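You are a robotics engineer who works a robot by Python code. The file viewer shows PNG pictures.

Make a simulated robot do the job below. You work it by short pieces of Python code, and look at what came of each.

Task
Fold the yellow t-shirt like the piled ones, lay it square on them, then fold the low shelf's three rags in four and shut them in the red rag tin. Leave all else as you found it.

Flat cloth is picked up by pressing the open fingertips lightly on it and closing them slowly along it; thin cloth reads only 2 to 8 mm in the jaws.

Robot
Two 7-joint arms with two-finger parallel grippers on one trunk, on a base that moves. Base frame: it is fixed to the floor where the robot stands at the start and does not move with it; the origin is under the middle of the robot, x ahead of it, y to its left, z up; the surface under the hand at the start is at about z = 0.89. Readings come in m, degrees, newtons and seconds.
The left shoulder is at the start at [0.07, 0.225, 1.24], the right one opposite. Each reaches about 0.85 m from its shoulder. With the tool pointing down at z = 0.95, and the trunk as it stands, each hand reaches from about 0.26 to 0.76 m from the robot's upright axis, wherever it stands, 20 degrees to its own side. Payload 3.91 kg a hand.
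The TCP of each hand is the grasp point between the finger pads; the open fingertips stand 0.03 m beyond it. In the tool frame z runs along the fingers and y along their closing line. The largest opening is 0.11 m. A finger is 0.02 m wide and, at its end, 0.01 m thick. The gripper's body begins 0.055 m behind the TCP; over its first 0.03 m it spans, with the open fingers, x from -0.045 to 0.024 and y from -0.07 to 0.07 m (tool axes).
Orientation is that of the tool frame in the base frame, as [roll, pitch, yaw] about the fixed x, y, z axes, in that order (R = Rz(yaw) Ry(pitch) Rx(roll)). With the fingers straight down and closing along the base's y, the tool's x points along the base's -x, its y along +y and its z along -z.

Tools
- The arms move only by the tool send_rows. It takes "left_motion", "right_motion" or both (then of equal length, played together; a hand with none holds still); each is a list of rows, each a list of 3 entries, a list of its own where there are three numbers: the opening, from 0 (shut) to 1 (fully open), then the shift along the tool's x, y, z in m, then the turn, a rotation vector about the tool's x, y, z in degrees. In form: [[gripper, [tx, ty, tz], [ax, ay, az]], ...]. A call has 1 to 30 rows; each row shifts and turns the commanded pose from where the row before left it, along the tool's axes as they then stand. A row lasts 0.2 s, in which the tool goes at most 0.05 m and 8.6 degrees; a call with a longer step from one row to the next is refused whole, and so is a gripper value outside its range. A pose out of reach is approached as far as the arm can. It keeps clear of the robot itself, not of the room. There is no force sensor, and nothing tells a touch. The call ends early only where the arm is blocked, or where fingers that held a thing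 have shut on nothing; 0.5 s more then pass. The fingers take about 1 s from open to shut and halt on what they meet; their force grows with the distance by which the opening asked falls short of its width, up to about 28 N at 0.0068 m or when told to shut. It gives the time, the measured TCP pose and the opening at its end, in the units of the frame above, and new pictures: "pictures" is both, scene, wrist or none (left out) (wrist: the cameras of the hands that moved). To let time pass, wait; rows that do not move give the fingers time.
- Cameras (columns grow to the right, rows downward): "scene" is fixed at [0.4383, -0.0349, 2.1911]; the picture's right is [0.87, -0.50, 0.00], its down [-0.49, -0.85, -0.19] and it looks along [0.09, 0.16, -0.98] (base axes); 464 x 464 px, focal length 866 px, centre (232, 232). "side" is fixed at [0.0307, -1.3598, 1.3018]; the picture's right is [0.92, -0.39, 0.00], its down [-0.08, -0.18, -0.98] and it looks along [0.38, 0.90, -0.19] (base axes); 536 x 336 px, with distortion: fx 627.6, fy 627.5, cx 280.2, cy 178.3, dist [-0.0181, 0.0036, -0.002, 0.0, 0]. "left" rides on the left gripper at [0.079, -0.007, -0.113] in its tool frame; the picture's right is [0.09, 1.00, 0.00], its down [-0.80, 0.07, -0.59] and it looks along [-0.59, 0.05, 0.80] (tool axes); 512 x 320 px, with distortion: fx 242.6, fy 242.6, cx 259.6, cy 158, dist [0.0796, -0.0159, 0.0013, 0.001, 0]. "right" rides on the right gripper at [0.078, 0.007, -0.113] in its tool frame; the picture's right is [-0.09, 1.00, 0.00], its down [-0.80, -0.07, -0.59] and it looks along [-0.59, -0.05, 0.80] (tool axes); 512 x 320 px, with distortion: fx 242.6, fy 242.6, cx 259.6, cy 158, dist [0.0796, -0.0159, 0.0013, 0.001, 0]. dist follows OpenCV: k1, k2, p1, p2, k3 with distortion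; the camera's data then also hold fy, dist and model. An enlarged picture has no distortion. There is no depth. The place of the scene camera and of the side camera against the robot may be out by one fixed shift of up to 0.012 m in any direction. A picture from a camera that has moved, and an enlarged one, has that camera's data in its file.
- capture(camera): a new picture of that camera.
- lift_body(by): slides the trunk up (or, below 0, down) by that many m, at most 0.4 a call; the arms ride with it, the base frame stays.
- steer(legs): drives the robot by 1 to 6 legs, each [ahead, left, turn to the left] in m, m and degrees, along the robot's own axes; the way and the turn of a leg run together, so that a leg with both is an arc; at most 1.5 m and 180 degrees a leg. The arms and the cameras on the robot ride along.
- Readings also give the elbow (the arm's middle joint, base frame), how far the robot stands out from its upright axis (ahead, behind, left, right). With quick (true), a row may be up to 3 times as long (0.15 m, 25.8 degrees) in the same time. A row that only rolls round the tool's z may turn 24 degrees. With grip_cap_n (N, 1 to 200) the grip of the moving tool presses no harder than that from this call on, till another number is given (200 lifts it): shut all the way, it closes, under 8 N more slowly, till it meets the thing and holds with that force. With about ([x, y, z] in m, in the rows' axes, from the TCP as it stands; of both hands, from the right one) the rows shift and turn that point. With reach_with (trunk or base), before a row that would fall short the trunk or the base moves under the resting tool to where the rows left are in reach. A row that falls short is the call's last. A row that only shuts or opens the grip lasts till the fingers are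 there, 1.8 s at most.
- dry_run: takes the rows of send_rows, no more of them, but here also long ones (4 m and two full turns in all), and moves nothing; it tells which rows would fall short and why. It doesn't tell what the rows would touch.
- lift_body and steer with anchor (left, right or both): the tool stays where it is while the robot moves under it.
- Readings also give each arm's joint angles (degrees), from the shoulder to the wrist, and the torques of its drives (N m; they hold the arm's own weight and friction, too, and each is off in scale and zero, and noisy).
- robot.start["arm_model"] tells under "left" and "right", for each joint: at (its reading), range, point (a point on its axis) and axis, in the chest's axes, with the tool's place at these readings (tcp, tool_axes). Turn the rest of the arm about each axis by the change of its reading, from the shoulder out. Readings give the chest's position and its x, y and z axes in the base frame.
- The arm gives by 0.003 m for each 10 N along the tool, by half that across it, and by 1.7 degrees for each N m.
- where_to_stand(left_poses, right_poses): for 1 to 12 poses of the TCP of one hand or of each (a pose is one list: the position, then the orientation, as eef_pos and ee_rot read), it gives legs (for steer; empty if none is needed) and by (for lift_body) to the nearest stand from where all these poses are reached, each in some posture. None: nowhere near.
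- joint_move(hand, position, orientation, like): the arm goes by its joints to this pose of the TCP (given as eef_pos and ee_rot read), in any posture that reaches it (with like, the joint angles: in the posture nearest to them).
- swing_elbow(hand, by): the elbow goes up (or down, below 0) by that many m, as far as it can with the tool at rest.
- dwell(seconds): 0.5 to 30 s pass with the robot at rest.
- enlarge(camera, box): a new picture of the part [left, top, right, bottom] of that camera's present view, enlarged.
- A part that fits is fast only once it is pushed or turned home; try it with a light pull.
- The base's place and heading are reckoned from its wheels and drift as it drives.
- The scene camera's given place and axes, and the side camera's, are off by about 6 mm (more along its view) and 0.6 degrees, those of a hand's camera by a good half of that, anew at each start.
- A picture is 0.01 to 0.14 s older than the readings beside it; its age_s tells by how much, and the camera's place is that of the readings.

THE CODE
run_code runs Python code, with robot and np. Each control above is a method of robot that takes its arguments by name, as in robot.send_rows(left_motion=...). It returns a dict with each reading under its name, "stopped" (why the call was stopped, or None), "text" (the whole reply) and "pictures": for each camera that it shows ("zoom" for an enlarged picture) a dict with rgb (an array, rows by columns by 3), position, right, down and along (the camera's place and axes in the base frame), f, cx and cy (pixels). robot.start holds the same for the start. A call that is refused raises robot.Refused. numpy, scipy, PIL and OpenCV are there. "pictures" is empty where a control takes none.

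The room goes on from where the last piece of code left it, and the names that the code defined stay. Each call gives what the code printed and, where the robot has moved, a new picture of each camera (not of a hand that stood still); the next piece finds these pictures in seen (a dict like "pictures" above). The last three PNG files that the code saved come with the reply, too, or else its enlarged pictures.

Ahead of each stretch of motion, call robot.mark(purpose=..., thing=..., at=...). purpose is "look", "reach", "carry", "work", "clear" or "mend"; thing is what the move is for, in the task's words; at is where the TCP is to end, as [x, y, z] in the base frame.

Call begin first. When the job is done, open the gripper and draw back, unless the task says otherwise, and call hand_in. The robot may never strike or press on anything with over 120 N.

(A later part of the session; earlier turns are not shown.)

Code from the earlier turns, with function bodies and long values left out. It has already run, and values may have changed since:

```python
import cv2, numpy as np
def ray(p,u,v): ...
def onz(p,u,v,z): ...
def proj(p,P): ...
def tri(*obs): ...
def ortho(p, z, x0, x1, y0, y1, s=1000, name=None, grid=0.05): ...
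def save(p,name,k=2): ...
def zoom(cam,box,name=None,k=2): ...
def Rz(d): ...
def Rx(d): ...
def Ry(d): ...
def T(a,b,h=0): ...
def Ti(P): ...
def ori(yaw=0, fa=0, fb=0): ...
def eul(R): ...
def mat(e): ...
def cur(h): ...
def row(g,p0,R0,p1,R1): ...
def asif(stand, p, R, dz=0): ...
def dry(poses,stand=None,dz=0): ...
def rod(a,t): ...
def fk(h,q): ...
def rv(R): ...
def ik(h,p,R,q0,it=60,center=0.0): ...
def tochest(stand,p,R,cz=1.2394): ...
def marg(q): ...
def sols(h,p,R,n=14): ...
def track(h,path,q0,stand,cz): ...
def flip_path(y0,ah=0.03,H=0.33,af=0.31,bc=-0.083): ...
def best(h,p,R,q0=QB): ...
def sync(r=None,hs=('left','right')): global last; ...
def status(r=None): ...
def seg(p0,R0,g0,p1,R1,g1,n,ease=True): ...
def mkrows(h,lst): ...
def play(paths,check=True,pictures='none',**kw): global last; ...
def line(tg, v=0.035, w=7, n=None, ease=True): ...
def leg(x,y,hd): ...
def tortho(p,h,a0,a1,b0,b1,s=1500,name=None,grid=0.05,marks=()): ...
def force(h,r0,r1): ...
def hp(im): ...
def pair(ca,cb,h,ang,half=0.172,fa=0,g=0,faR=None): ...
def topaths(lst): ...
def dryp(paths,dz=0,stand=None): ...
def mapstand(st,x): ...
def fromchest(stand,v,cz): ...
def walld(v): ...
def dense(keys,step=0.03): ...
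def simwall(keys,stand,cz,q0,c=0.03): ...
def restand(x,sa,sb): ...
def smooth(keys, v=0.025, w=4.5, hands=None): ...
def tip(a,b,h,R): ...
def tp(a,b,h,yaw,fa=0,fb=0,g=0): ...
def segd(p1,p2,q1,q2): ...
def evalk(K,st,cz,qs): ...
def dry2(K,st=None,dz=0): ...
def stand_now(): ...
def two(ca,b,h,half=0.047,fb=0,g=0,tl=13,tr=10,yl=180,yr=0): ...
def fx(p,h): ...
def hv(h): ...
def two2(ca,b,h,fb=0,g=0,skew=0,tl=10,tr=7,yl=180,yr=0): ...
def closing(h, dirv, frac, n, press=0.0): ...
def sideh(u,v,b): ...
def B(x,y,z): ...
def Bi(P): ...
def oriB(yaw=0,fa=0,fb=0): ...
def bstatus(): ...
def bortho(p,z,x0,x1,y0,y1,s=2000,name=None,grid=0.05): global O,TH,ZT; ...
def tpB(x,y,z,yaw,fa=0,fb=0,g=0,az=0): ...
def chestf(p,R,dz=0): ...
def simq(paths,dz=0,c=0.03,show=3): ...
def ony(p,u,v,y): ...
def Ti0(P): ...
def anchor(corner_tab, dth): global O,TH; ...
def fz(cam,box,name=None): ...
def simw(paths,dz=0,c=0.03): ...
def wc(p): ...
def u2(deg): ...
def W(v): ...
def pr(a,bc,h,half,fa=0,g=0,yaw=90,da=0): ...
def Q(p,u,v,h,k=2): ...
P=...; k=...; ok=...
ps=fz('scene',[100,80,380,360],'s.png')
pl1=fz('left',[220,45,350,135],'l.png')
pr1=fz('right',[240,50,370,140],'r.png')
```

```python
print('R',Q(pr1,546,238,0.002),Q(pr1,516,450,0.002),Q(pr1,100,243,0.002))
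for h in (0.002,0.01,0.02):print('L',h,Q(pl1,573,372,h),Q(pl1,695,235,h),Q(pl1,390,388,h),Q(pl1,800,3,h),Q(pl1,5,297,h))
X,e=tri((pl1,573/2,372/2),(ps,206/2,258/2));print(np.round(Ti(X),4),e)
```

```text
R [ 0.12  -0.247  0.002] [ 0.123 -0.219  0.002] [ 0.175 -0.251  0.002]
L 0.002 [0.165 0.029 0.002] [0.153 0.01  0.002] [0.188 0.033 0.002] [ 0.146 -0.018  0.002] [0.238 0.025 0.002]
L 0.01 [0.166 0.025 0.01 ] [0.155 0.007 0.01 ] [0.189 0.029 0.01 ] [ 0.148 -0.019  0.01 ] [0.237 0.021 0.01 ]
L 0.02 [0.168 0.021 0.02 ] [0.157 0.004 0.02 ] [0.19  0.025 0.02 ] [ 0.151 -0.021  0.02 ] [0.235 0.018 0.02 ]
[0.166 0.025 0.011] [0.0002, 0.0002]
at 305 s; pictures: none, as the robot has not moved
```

```python
robot.mark(purpose='reach',thing='grey rag near corners',at=list(T(0.14,-0.236,0.03)))
g=0.26
k=[{'left':tp(0.176,0.013,0.03,90,0,0,g),'right':tp(0.141,-0.236,0.03,90,0,0,g)},{'left':tp(0.175,0.013,0.0005,90,0,0,g),'right':tp(0.1405,-0.236,0.0005,90,0,0,g)}]
ok=play(smooth(k,v=0.016));status()
fz('left',[210,60,330,150],'l0.png')
AVn=T(1,0,0)-T(0,0,0)
ok=play({h:closing(h,AVn,1.0,6) for h in ('left','right')});status()
fz('left',[210,60,330,150],'l.png');fz('right',[210,60,330,150],'r.png');
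```

```text
t 307.2 stopped None base [0.1013, 0.0625, 18.8] chest z 1.4158
  left tab [0.175 0.013 0.032] rot [179.8, 0.1, -87.2] gap 0.0285 lag [-0.2 -0.5  1.4] q [  83   12 -128   72  -50    4 -132] elb [0.362, 0.437, 1.369]
  right tab [ 0.14  -0.236  0.032] rot [-179.8, -0.1, -86.6] gap 0.0289 lag [-0.2  0.1  1.2] q [  79   30 -122   97  -54  -14   80] elb [0.535, -0.174, 1.354]
t 309.4 stopped None base [0.1013, 0.0625, 18.8] chest z 1.4156
  left tab [0.186 0.013 0.032] rot [179.8, -0.2, -86.8] gap 0.002 lag [-0.4 -0.2  1.3] q [  83   11 -128   69  -50    6 -132] elb [0.365, 0.431, 1.366]
  right tab [ 0.152 -0.236  0.032] rot [179.8, 0.1, -86.4] gap 0.0 lag [-0.4  0.1  1.2] q [  79   30 -121   95  -54  -12   78] elb [0.535, -0.173, 1.355]
at 309 s; pictures: scene, right, left, side, l0.png, l.png, r.png
```

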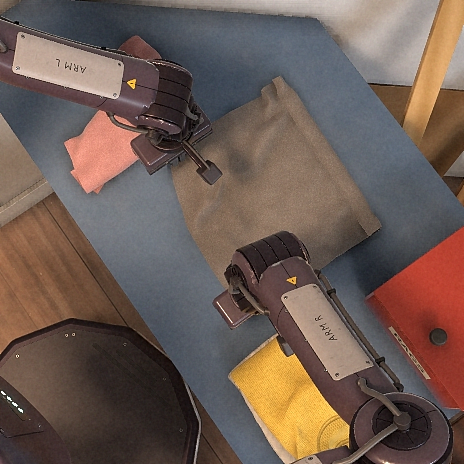

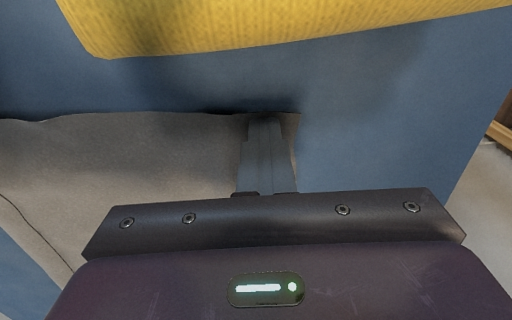

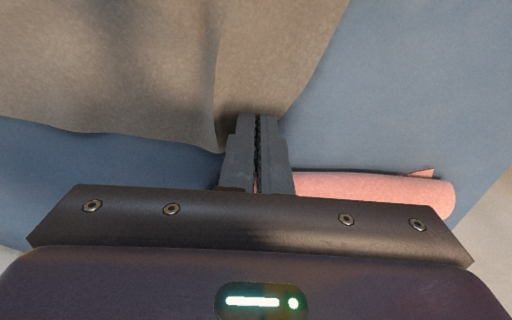

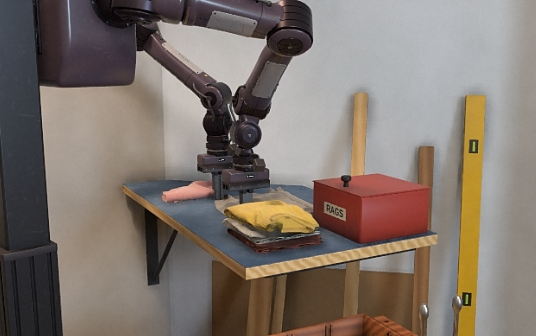

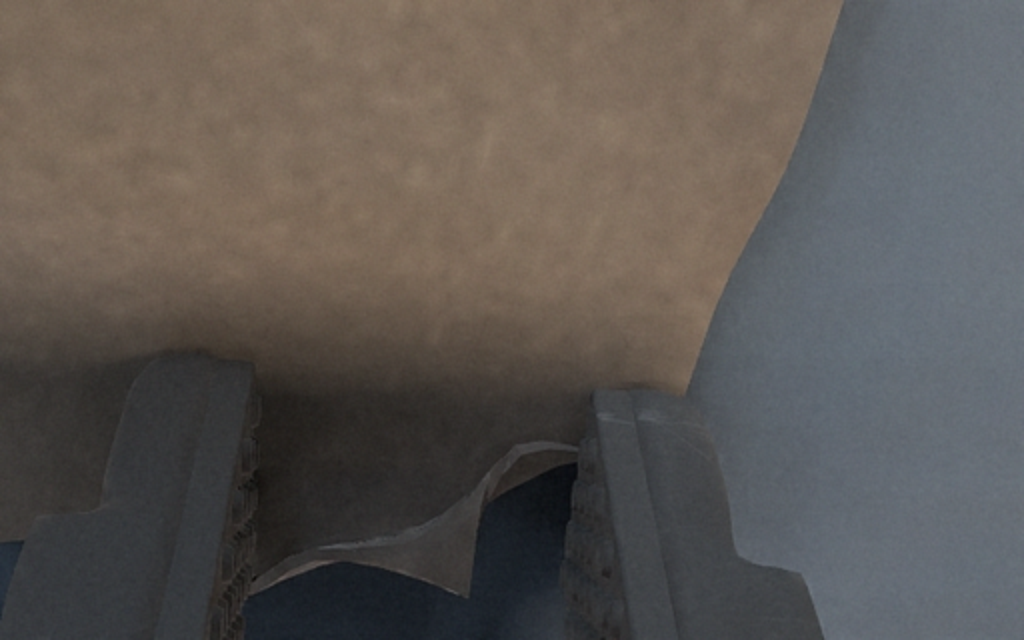

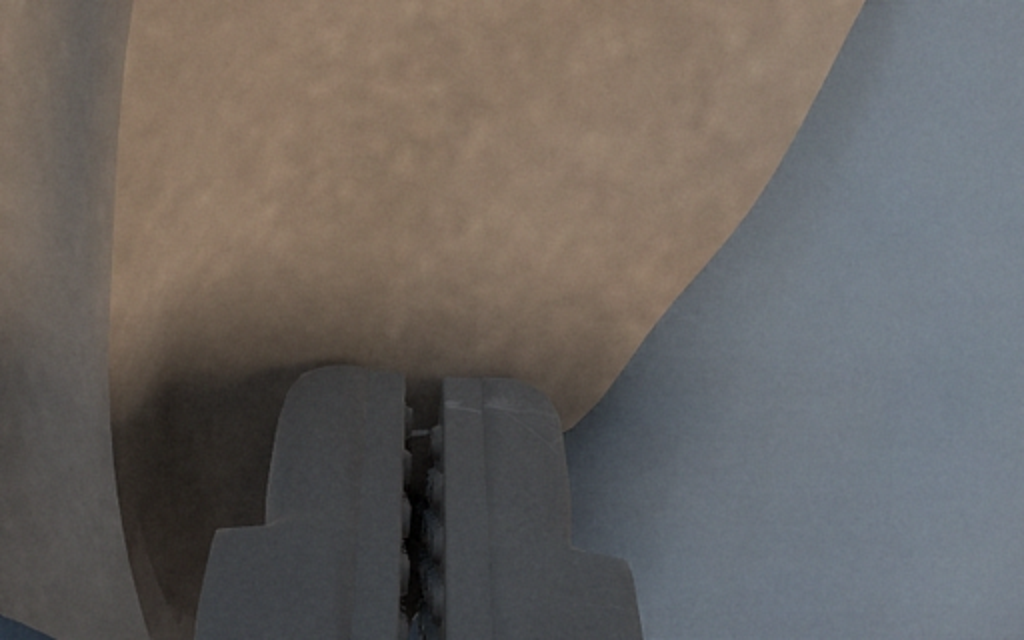

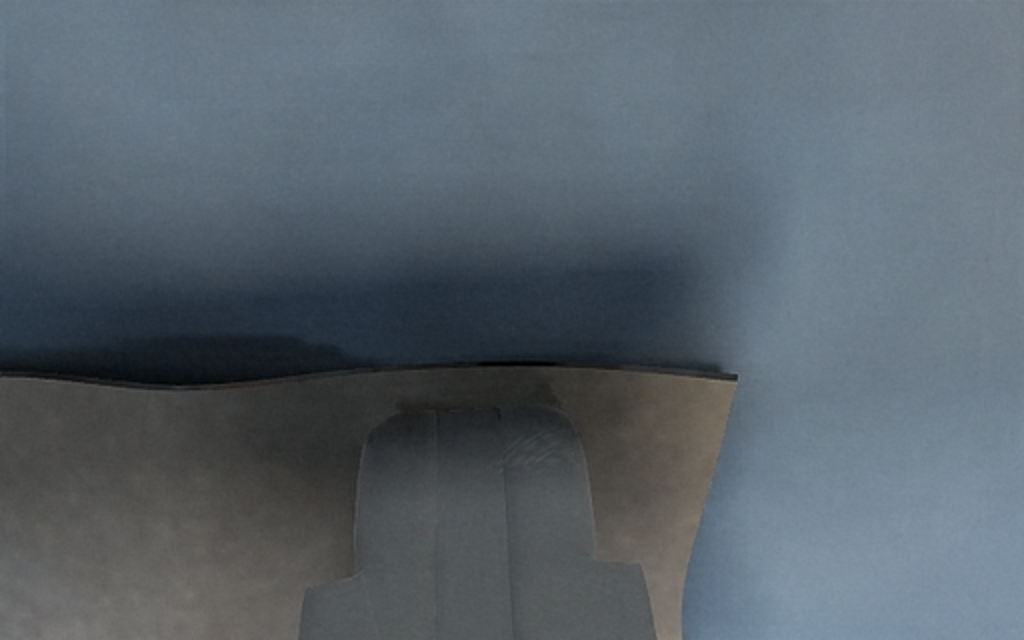

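```python
pr1=fz('right',[210,60,330,150]);c=Q(pr1,738,377,0.002);print(c,Q(pr1,685,600,0.002))
robot.mark(purpose='mend',thing='grey rag near right corner',at=list(T(c[0]+0.022,-0.235,0.03)))
g=0.30;ac=c[0]+0.007+0.0165
k=[{'right':tp(0.152,-0.236,0.009,90,0,0,0.03)},{'right':tp(ac,-0.235,0.012,90,0,0,g)},{'right':tp(ac,-0.235,0.008,90,0,0,g)},{'right':tp(ac,-0.235,-0.002,90,0,0,g)}]
ok=play(smooth(k,v=0.008));status()
fz('right',[210,60,330,150],'r0.png')
ok=play({h:closing(h,AVn,0.7,7) for h in ('right',)});status()
fz('right',[210,60,330,150],'r.png');
```

```text
[ 0.128 -0.247  0.002] [ 0.132 -0.224  0.002]
t 310.8 stopped None base [0.1013, 0.0625, 18.8] chest z 1.415
  left tab [0.186 0.013 0.032] rot [179.8, -0.2, -86.8] gap 0.002 lag [-0.6 -0.2  1.4] q [  83   11 -128   69  -50    6 -132] elb [0.364, 0.431, 1.366]
  right tab [ 0.151 -0.234  0.032] rot [-179.9, -0.1, -86.4] gap 0.0331 lag [-0.5  0.7  3.5] q [  80   30 -122   95  -54  -12   79] elb [0.536, -0.17, 1.356]
t 317.3 stopped None base [0.1013, 0.0625, 18.8] chest z 1.4149
  left tab [0.186 0.013 0.032] rot [179.9, -0.2, -86.8] gap 0.002 lag [-0.6 -0.2  1.4] q [  83   11 -128   69  -50    6 -132] elb [0.365, 0.431, 1.366]
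  right tab [ 0.16  -0.234  0.032] rot [179.8, 0.2, -86.4] gap 0.0031 lag [-1.3  1.4  3.6] q [  80   30 -122   93  -54  -11   78] elb [0.536, -0.169, 1.356]
at 317 s; pictures: scene, right, side, r0.png, r.png
```

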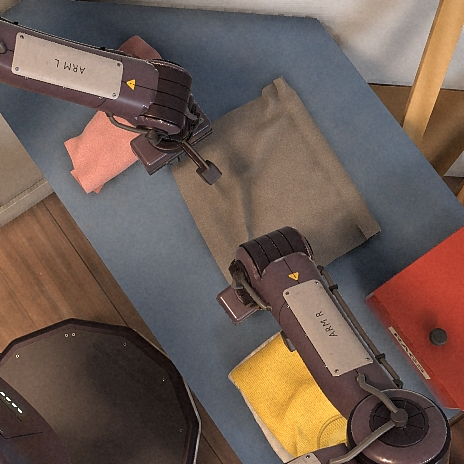

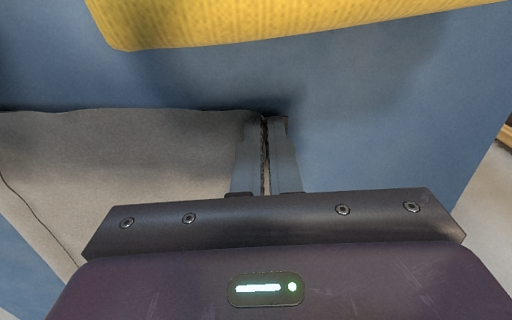

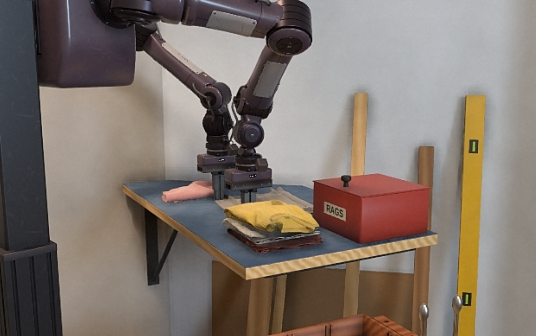

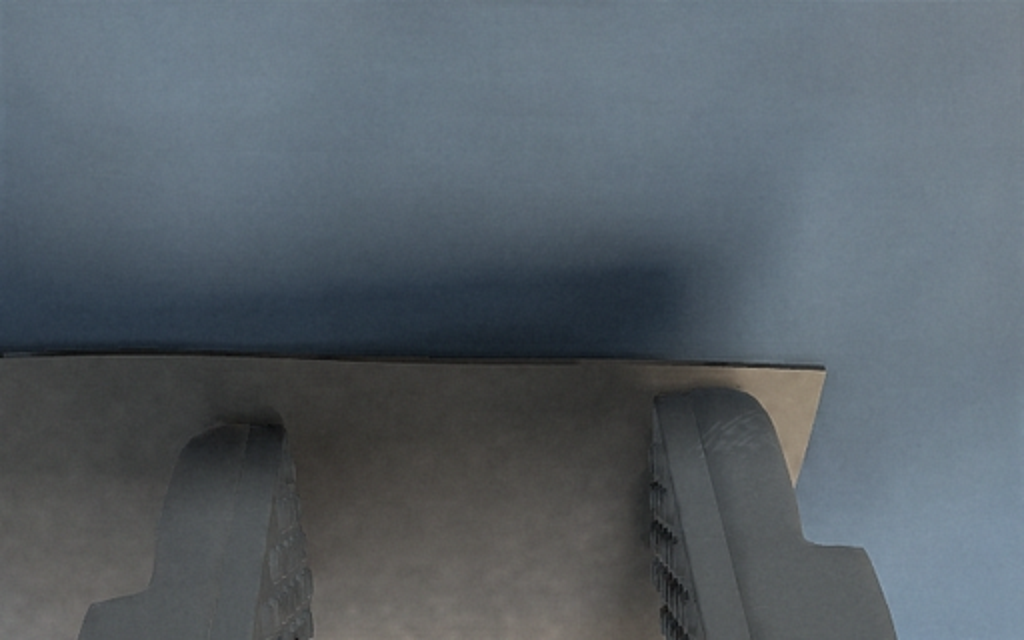

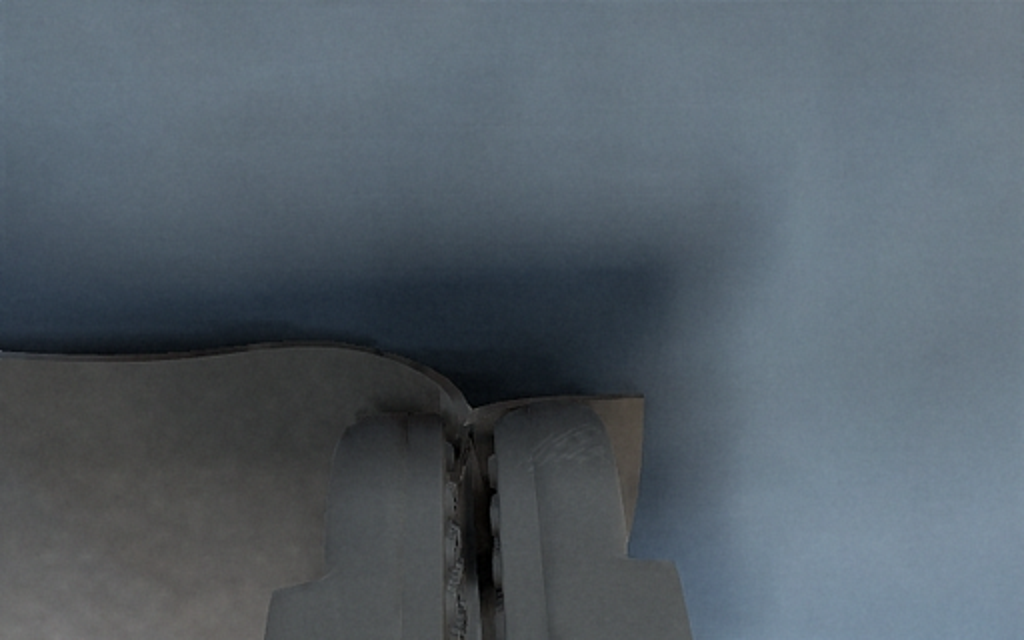

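```python
robot.mark(purpose='work',thing='grey rag (spread)',at=list(T(0.06,-0.247,0.335)))
k=[{'left':tp(0.178,0.012,0.03,90),'right':tp(0.163,-0.238,0.03,90)},pr(0.14,-0.117,0.12,0.127),pr(0.09,-0.119,0.23,0.128),pr(0.055,-0.12,0.305,0.128)]
ok=play(smooth(keys=k,v=0.03,w=6));status()
zoom('side',[130,50,330,255],'d.png')
save(hv('left'),'l.png',2)
```

```text
t 320.4 stopped None base [0.1013, 0.0625, 18.8] chest z 1.4147
  left tab [0.055 0.009 0.336] rot [179.7, -0.2, -86.8] gap 0.002 lag [0.1 0.9 0.8] q [ 128   36 -116  125  -71   24 -109] elb [0.243, 0.516, 1.564]
  right tab [ 0.055 -0.248  0.335] rot [179.8, 0.2, -86.4] gap 0.0031 lag [-0.2  0.3  0.4] q [ 129   41 -110  140  -72   23  113] elb [0.484, -0.238, 1.56]
at 321 s; pictures: scene, right, left, side, d.png, l.png
```

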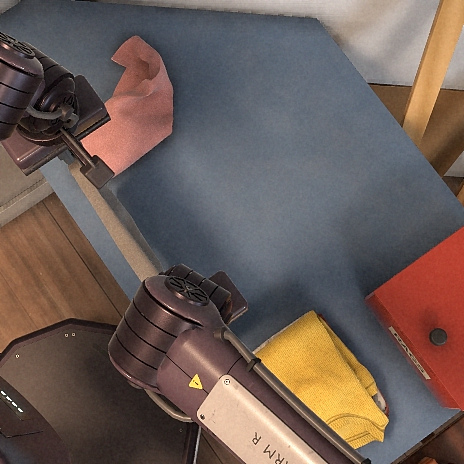

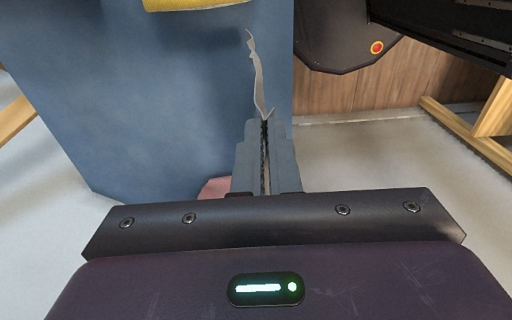

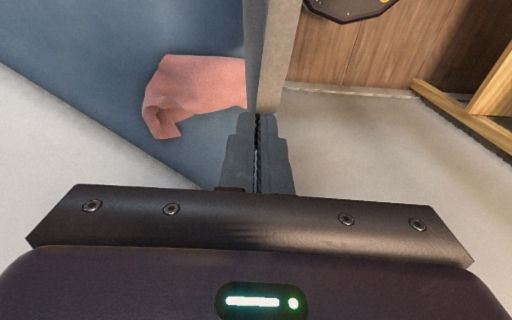

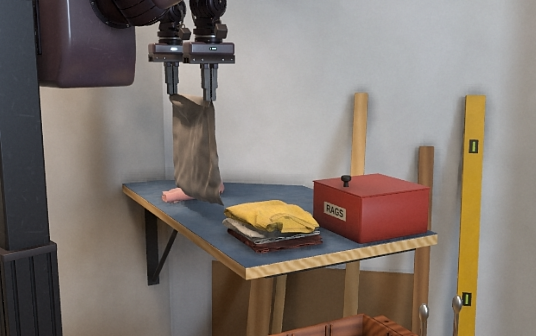

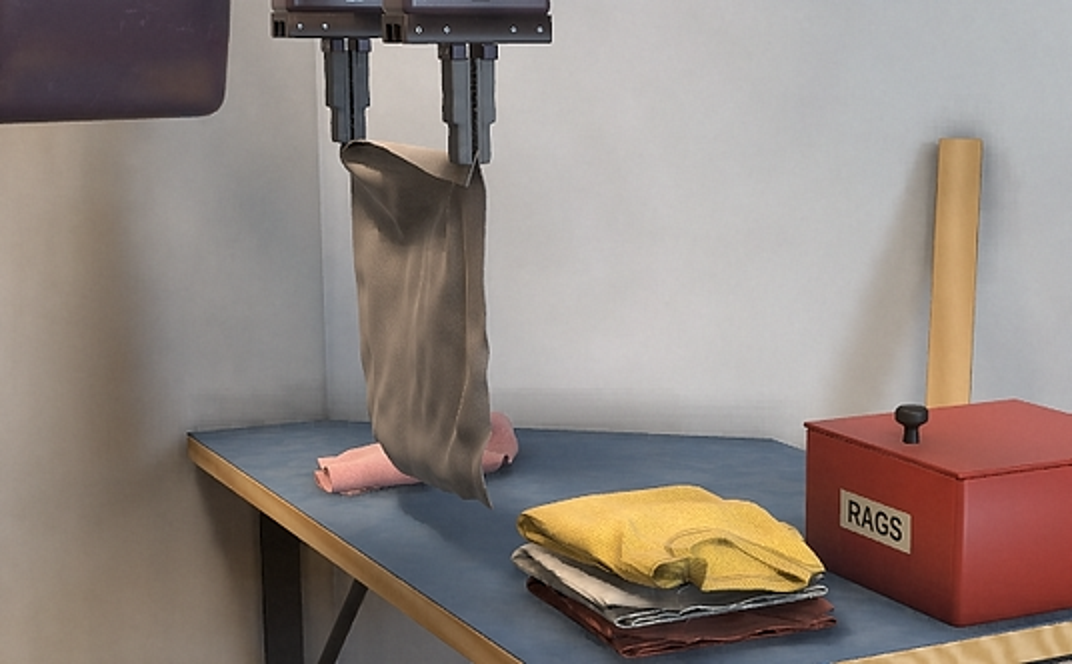

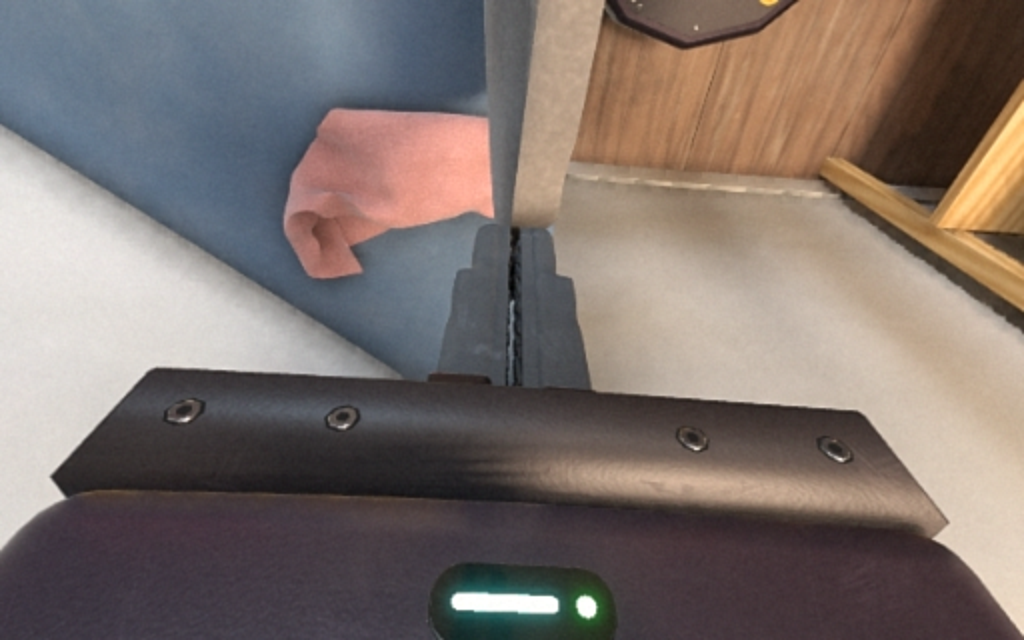

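```python
robot.mark(purpose='work',thing='grey rag (first fold)',at=list(T(0.28,-0.25,0.135)))
bc=-0.122;hh=0.128
k=[pr(0.066,bc,0.283,hh),pr(0.105,bc,0.258,hh),pr(0.165,bc,0.21,hh),pr(0.23,bc,0.152,hh,1),pr(0.28,bc,0.105,hh,2)]
ok=play(smooth(keys=k,v=0.024,w=6));status()
zoom('side',[130,130,330,255],'d.png')
ps=fz('scene',[100,100,360,360],'s.png')
tortho(ps,0.002,0.0,0.40,-0.34,0.10,1800,'o.png');
```

```text
t 324.4 stopped None base [0.1013, 0.0625, 18.8] chest z 1.4169
  left tab [0.279 0.005 0.136] rot [-178.1, -0.2, -87.0] gap 0.002 lag [ 0.4 -0.7  0.8] q [  93    2 -129   56  -56   22 -135] elb [0.386, 0.388, 1.42]
  right tab [ 0.279 -0.249  0.135] rot [-178.2, 0.1, -86.3] gap 0.0031 lag [-0.1  0.6 -0.1] q [  97   30 -126   86  -57    7   72] elb [0.541, -0.168, 1.44]
at 324 s; pictures: scene, right, left, side, d.png, s.png, o.png
```

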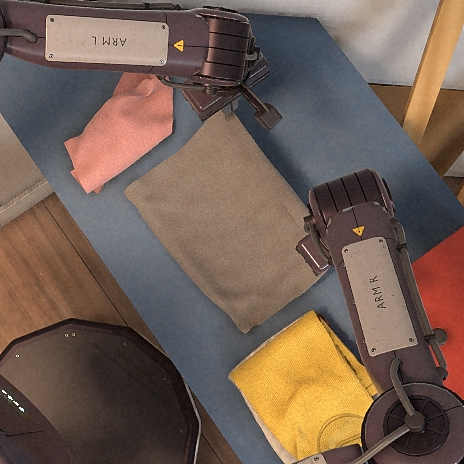

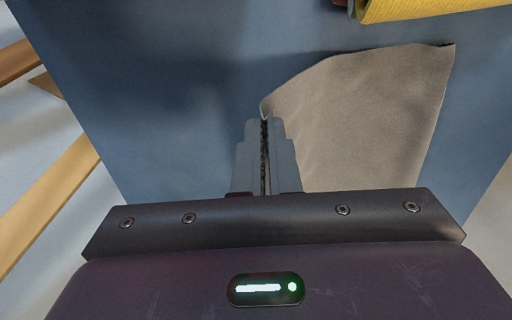

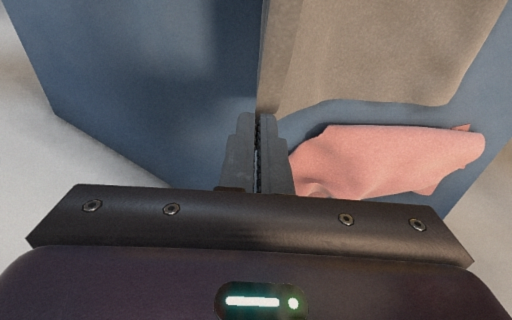

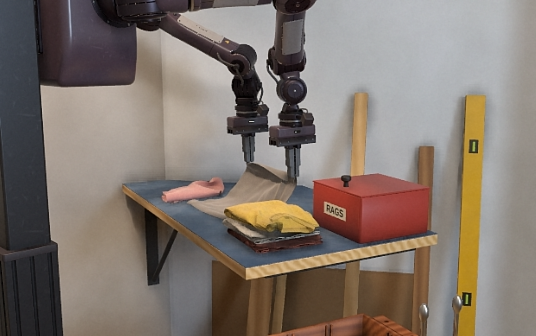

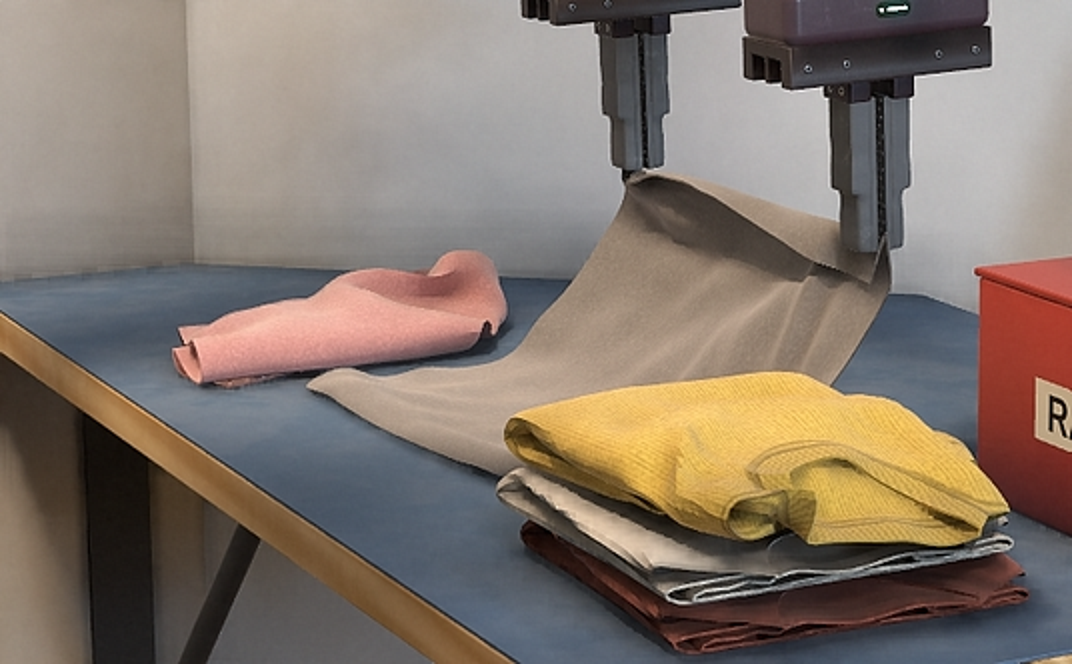

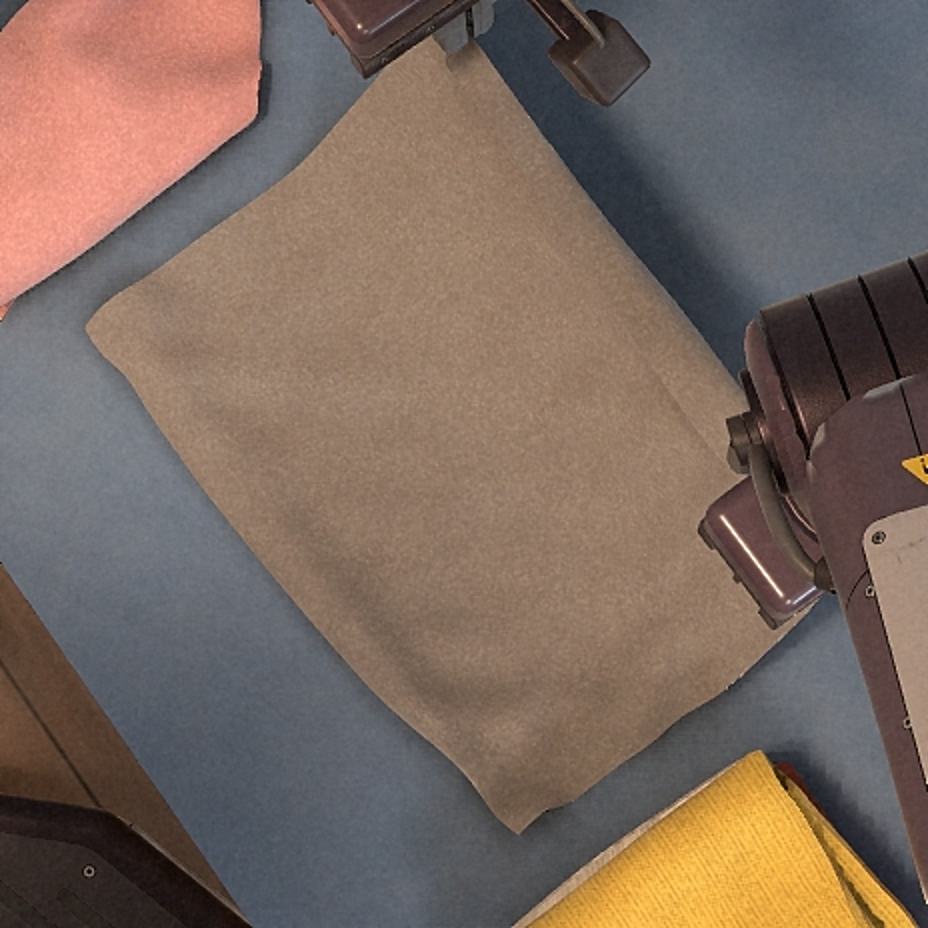

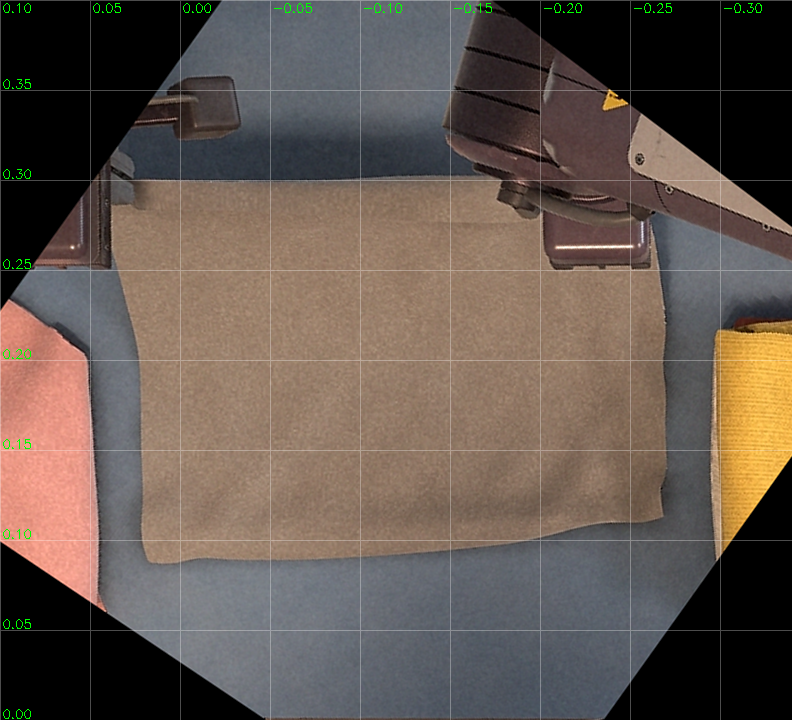

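```python
robot.mark(purpose='work',thing='grey rag (first fold)',at=list(T(0.14,-0.25,0.04)))
def two(L,R,fa,g=0,bl=0.005,br=-0.250):return {'left':tp(L[0],bl,L[1],90,fa,0,g),'right':tp(R[0],br,R[1],90,fa,0,g)}
k=[two((0.235,0.108),(0.25,0.095),6),two((0.18,0.098),(0.208,0.082),12),two((0.135,0.062),(0.172,0.053),17,0,0.004),two((0.104,0.012),(0.146,0.012),20,0,0.003)]
P=smooth(keys=k,v=0.02,w=6);simw(P)
ok=play(P);status()
zoom('side',[130,130,330,255],'d.png')
save(hv('left'),'l.png',2);save(hv('right'),'r.png',2)
```

```text
left err 0.000 marg 18 elbow-wall 0.150 wrist-wall 0.203 cam-wall 0.277 [  81.   31. -129.  105.  -35.  -34. -131.]
right err 0.000 marg 19 elbow-wall 0.641 wrist-wall 0.395 cam-wall 0.469 [  79.   31. -127.  108.  -50.  -41.   88.]
t 328.0 stopped None base [0.1013, 0.0625, 18.8] chest z 1.4146
  left tab [0.094 0.003 0.041] rot [-160.1, 0.0, -87.0] gap 0.002 lag [0.2 0.3 0.6] q [  80   32 -127  105  -37  -34 -132] elb [0.297, 0.517, 1.356]
  right tab [ 0.135 -0.25   0.041] rot [-160.1, 0.0, -86.5] gap 0.0031 lag [-0.7  0.   0.3] q [  77   33 -125  109  -51  -42   86] elb [0.531, -0.188, 1.347]
at 328 s; pictures: scene, right, left, side, d.png, l.png, r.png
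```

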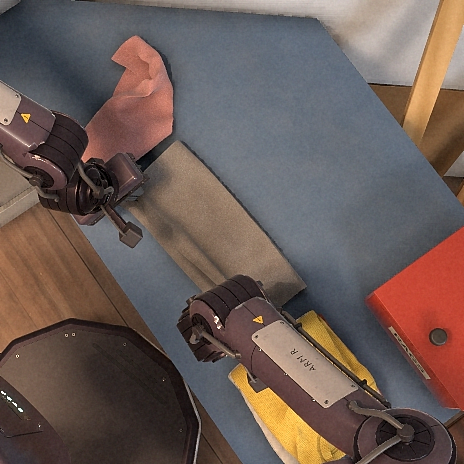

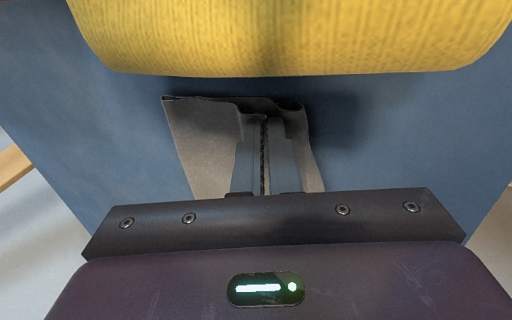

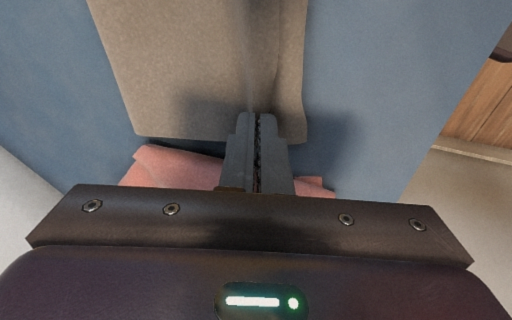

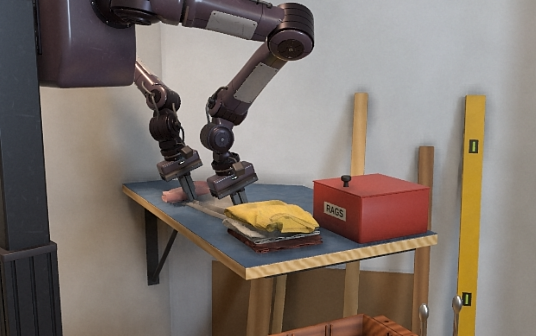

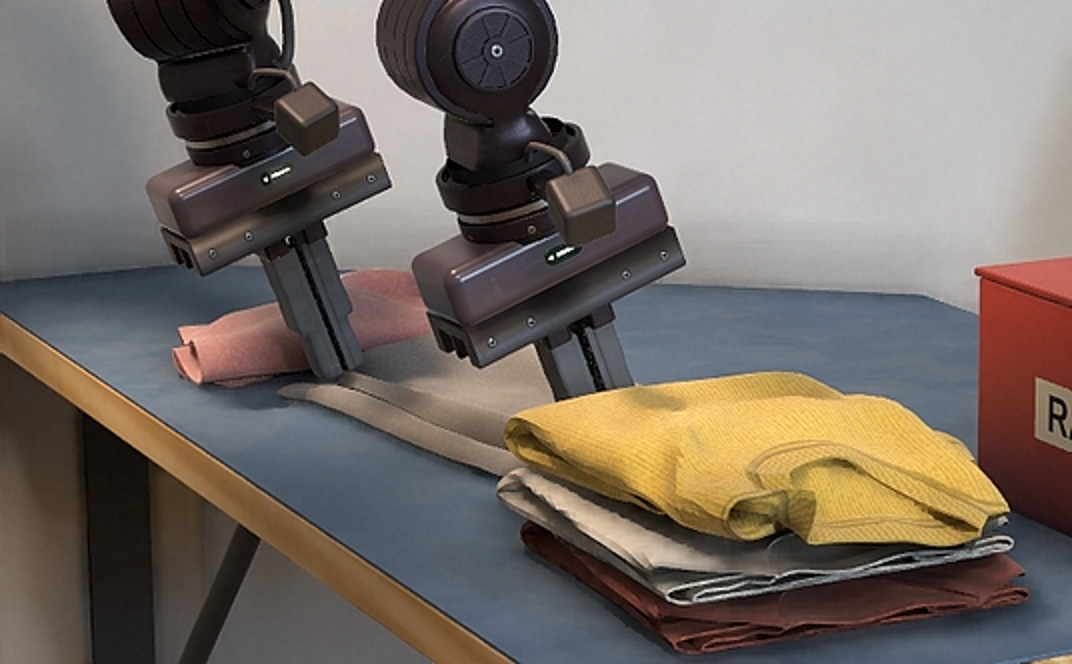

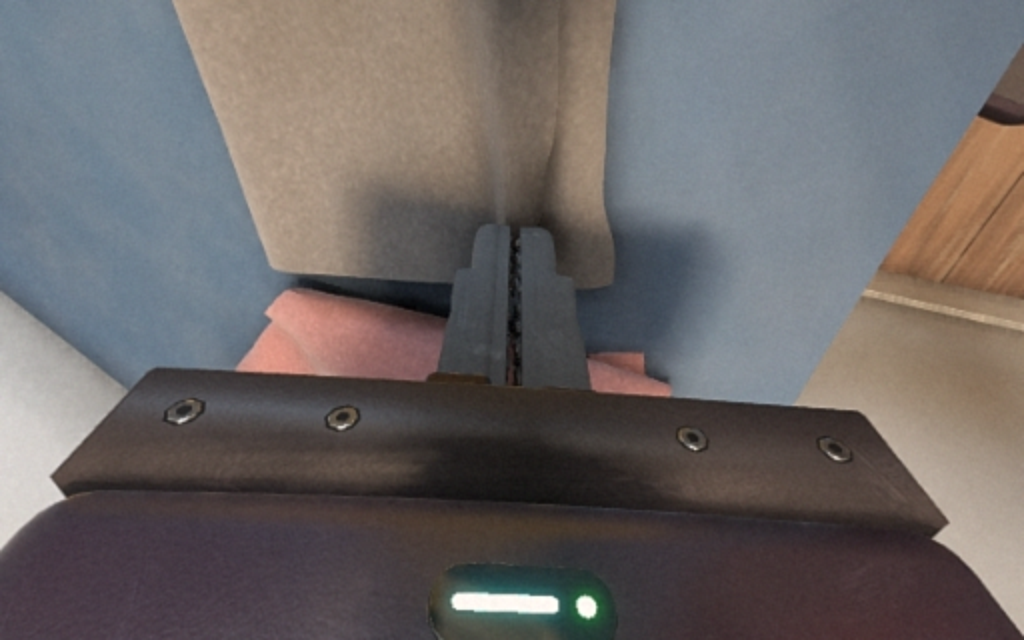

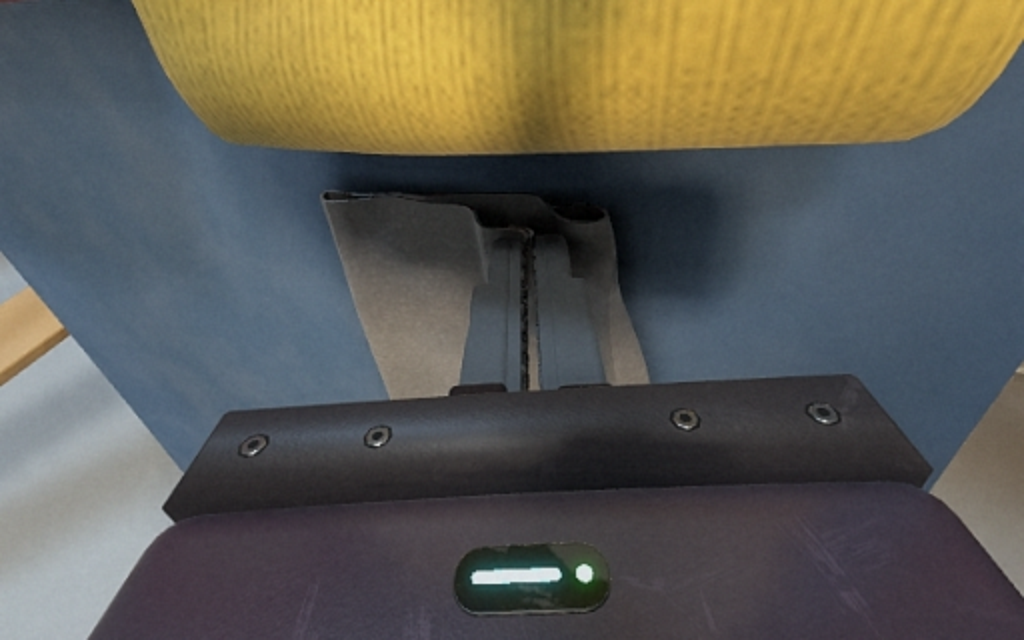

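```python
pl1=fz('left',[210,80,340,170],'l.png');pr1=fz('right',[200,75,330,165],'r.png')
pL=hv('left');pR=hv('right')
for h in (0.002,0.008):print(h,'L corner',Q(pL,612,283,h),'fold',Q(pL,272,268,h),Q(pL,175,0,h),'edge',Q(pL,615,0,h),'R corner',Q(pR,607,212,h),'fold',Q(pR,322,193,h),Q(pR,388,398,h),'edge',Q(pR,648,380,h))
```

```text
0.002 L corner [0.071 0.013 0.002] fold [0.221 0.05  0.002] [ 0.232 -0.049  0.002] edge [ 0.087 -0.067  0.002] R corner [ 0.122 -0.265  0.002] fold [ 0.232 -0.264  0.002] [ 0.235 -0.152  0.002] edge [ 0.105 -0.197  0.002]
0.008 L corner [0.07  0.009 0.008] fold [0.215 0.045 0.008] [ 0.225 -0.05   0.008] edge [ 0.086 -0.067  0.008] R corner [ 0.121 -0.268  0.008] fold [ 0.226 -0.267  0.008] [ 0.229 -0.159  0.008] edge [ 0.104 -0.203  0.008]
at 328 s; pictures: l.png, r.png
```

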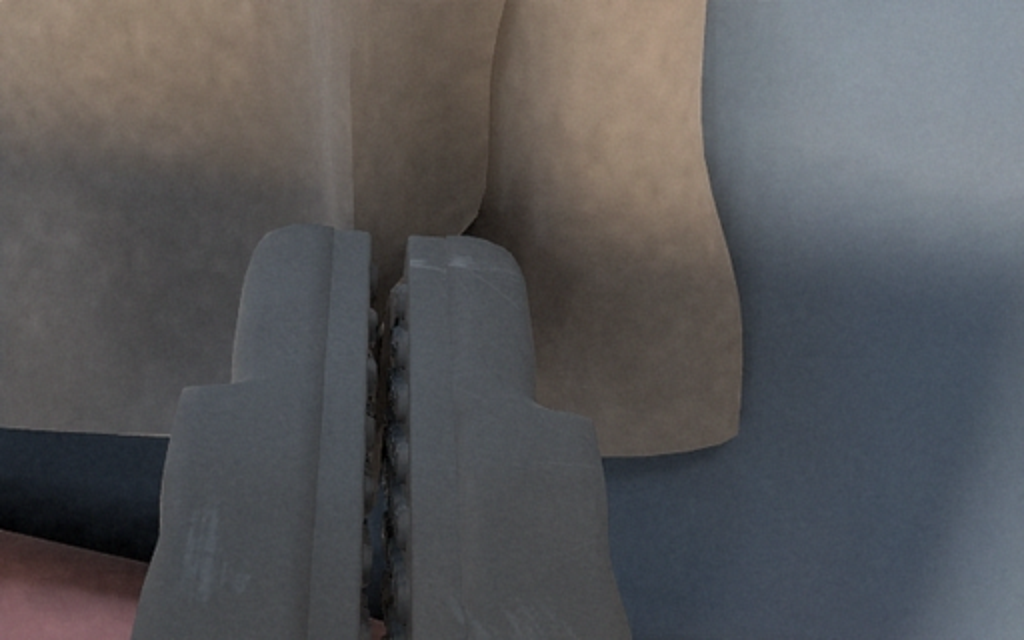

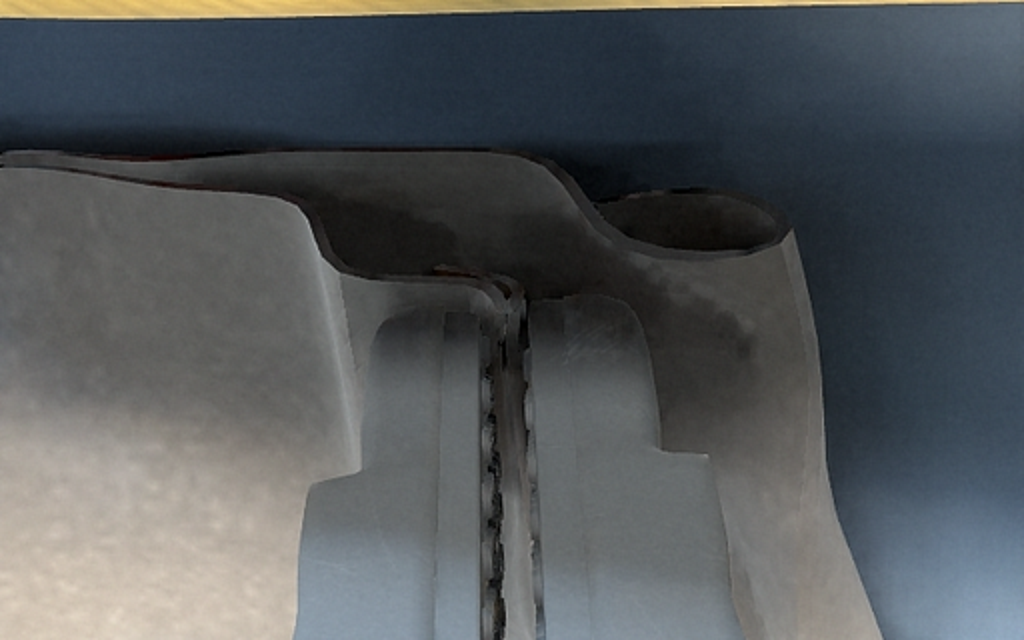

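```python
robot.mark(purpose='work',thing='grey rag (first fold)',at=list(T(0.143,-0.25,0.038)))
k=[{'left':tp(0.098,0.004,0.022,90,12),'right':tp(0.146,-0.25,0.036,90,8)},{'left':tp(0.092,0.005,0.022,90,6),'right':tp(0.14,-0.25,0.034,90,-4)}]
ok=play(smooth(keys=k,v=0.015,w=5));status()
pr1=fz('right',[200,75,330,165],'r0.png')
k=[{'left':tp(0.092,0.005,0.008,90,6),'right':tp(0.147,-0.25,0.008,90,-4)}]
ok=play(smooth(keys=k,v=0.012,w=5));status()
pl1=fz('left',[210,80,340,170],'l.png');pr1=fz('right',[200,75,330,165],'r.png')
```

```text
t 330.0 stopped None base [0.1013, 0.0625, 18.8] chest z 1.4146
  left tab [0.089 0.005 0.052] rot [-174.0, -0.3, -87.2] gap 0.0016 lag [ 0.6 -0.2  0.3] q [  82   28 -122  100  -52  -18 -127] elb [0.312, 0.505, 1.366]
  right tab [ 0.142 -0.25   0.064] rot [175.8, 0.3, -86.5] gap 0.0031 lag [-0.4  0.4 -0.1] q [  81   36 -117  100  -60   -9   78] elb [0.532, -0.201, 1.365]
t 331.5 stopped None base [0.1013, 0.0625, 18.8] chest z 1.4152
  left tab [0.089 0.005 0.039] rot [-173.9, -0.3, -87.3] gap 0.0016 lag [ 0.4 -0.2  0.8] q [  80   28 -122   98  -50  -18 -128] elb [0.313, 0.502, 1.358]
  right tab [ 0.149 -0.249  0.039] rot [175.9, 0.4, -86.5] gap 0.0031 lag [-0.3  0.7  1. ] q [  79   34 -119   96  -56   -9   76] elb [0.532, -0.191, 1.355]
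at 332 s; pictures: scene, right, left, side, r0.png, l.png, r.png
```

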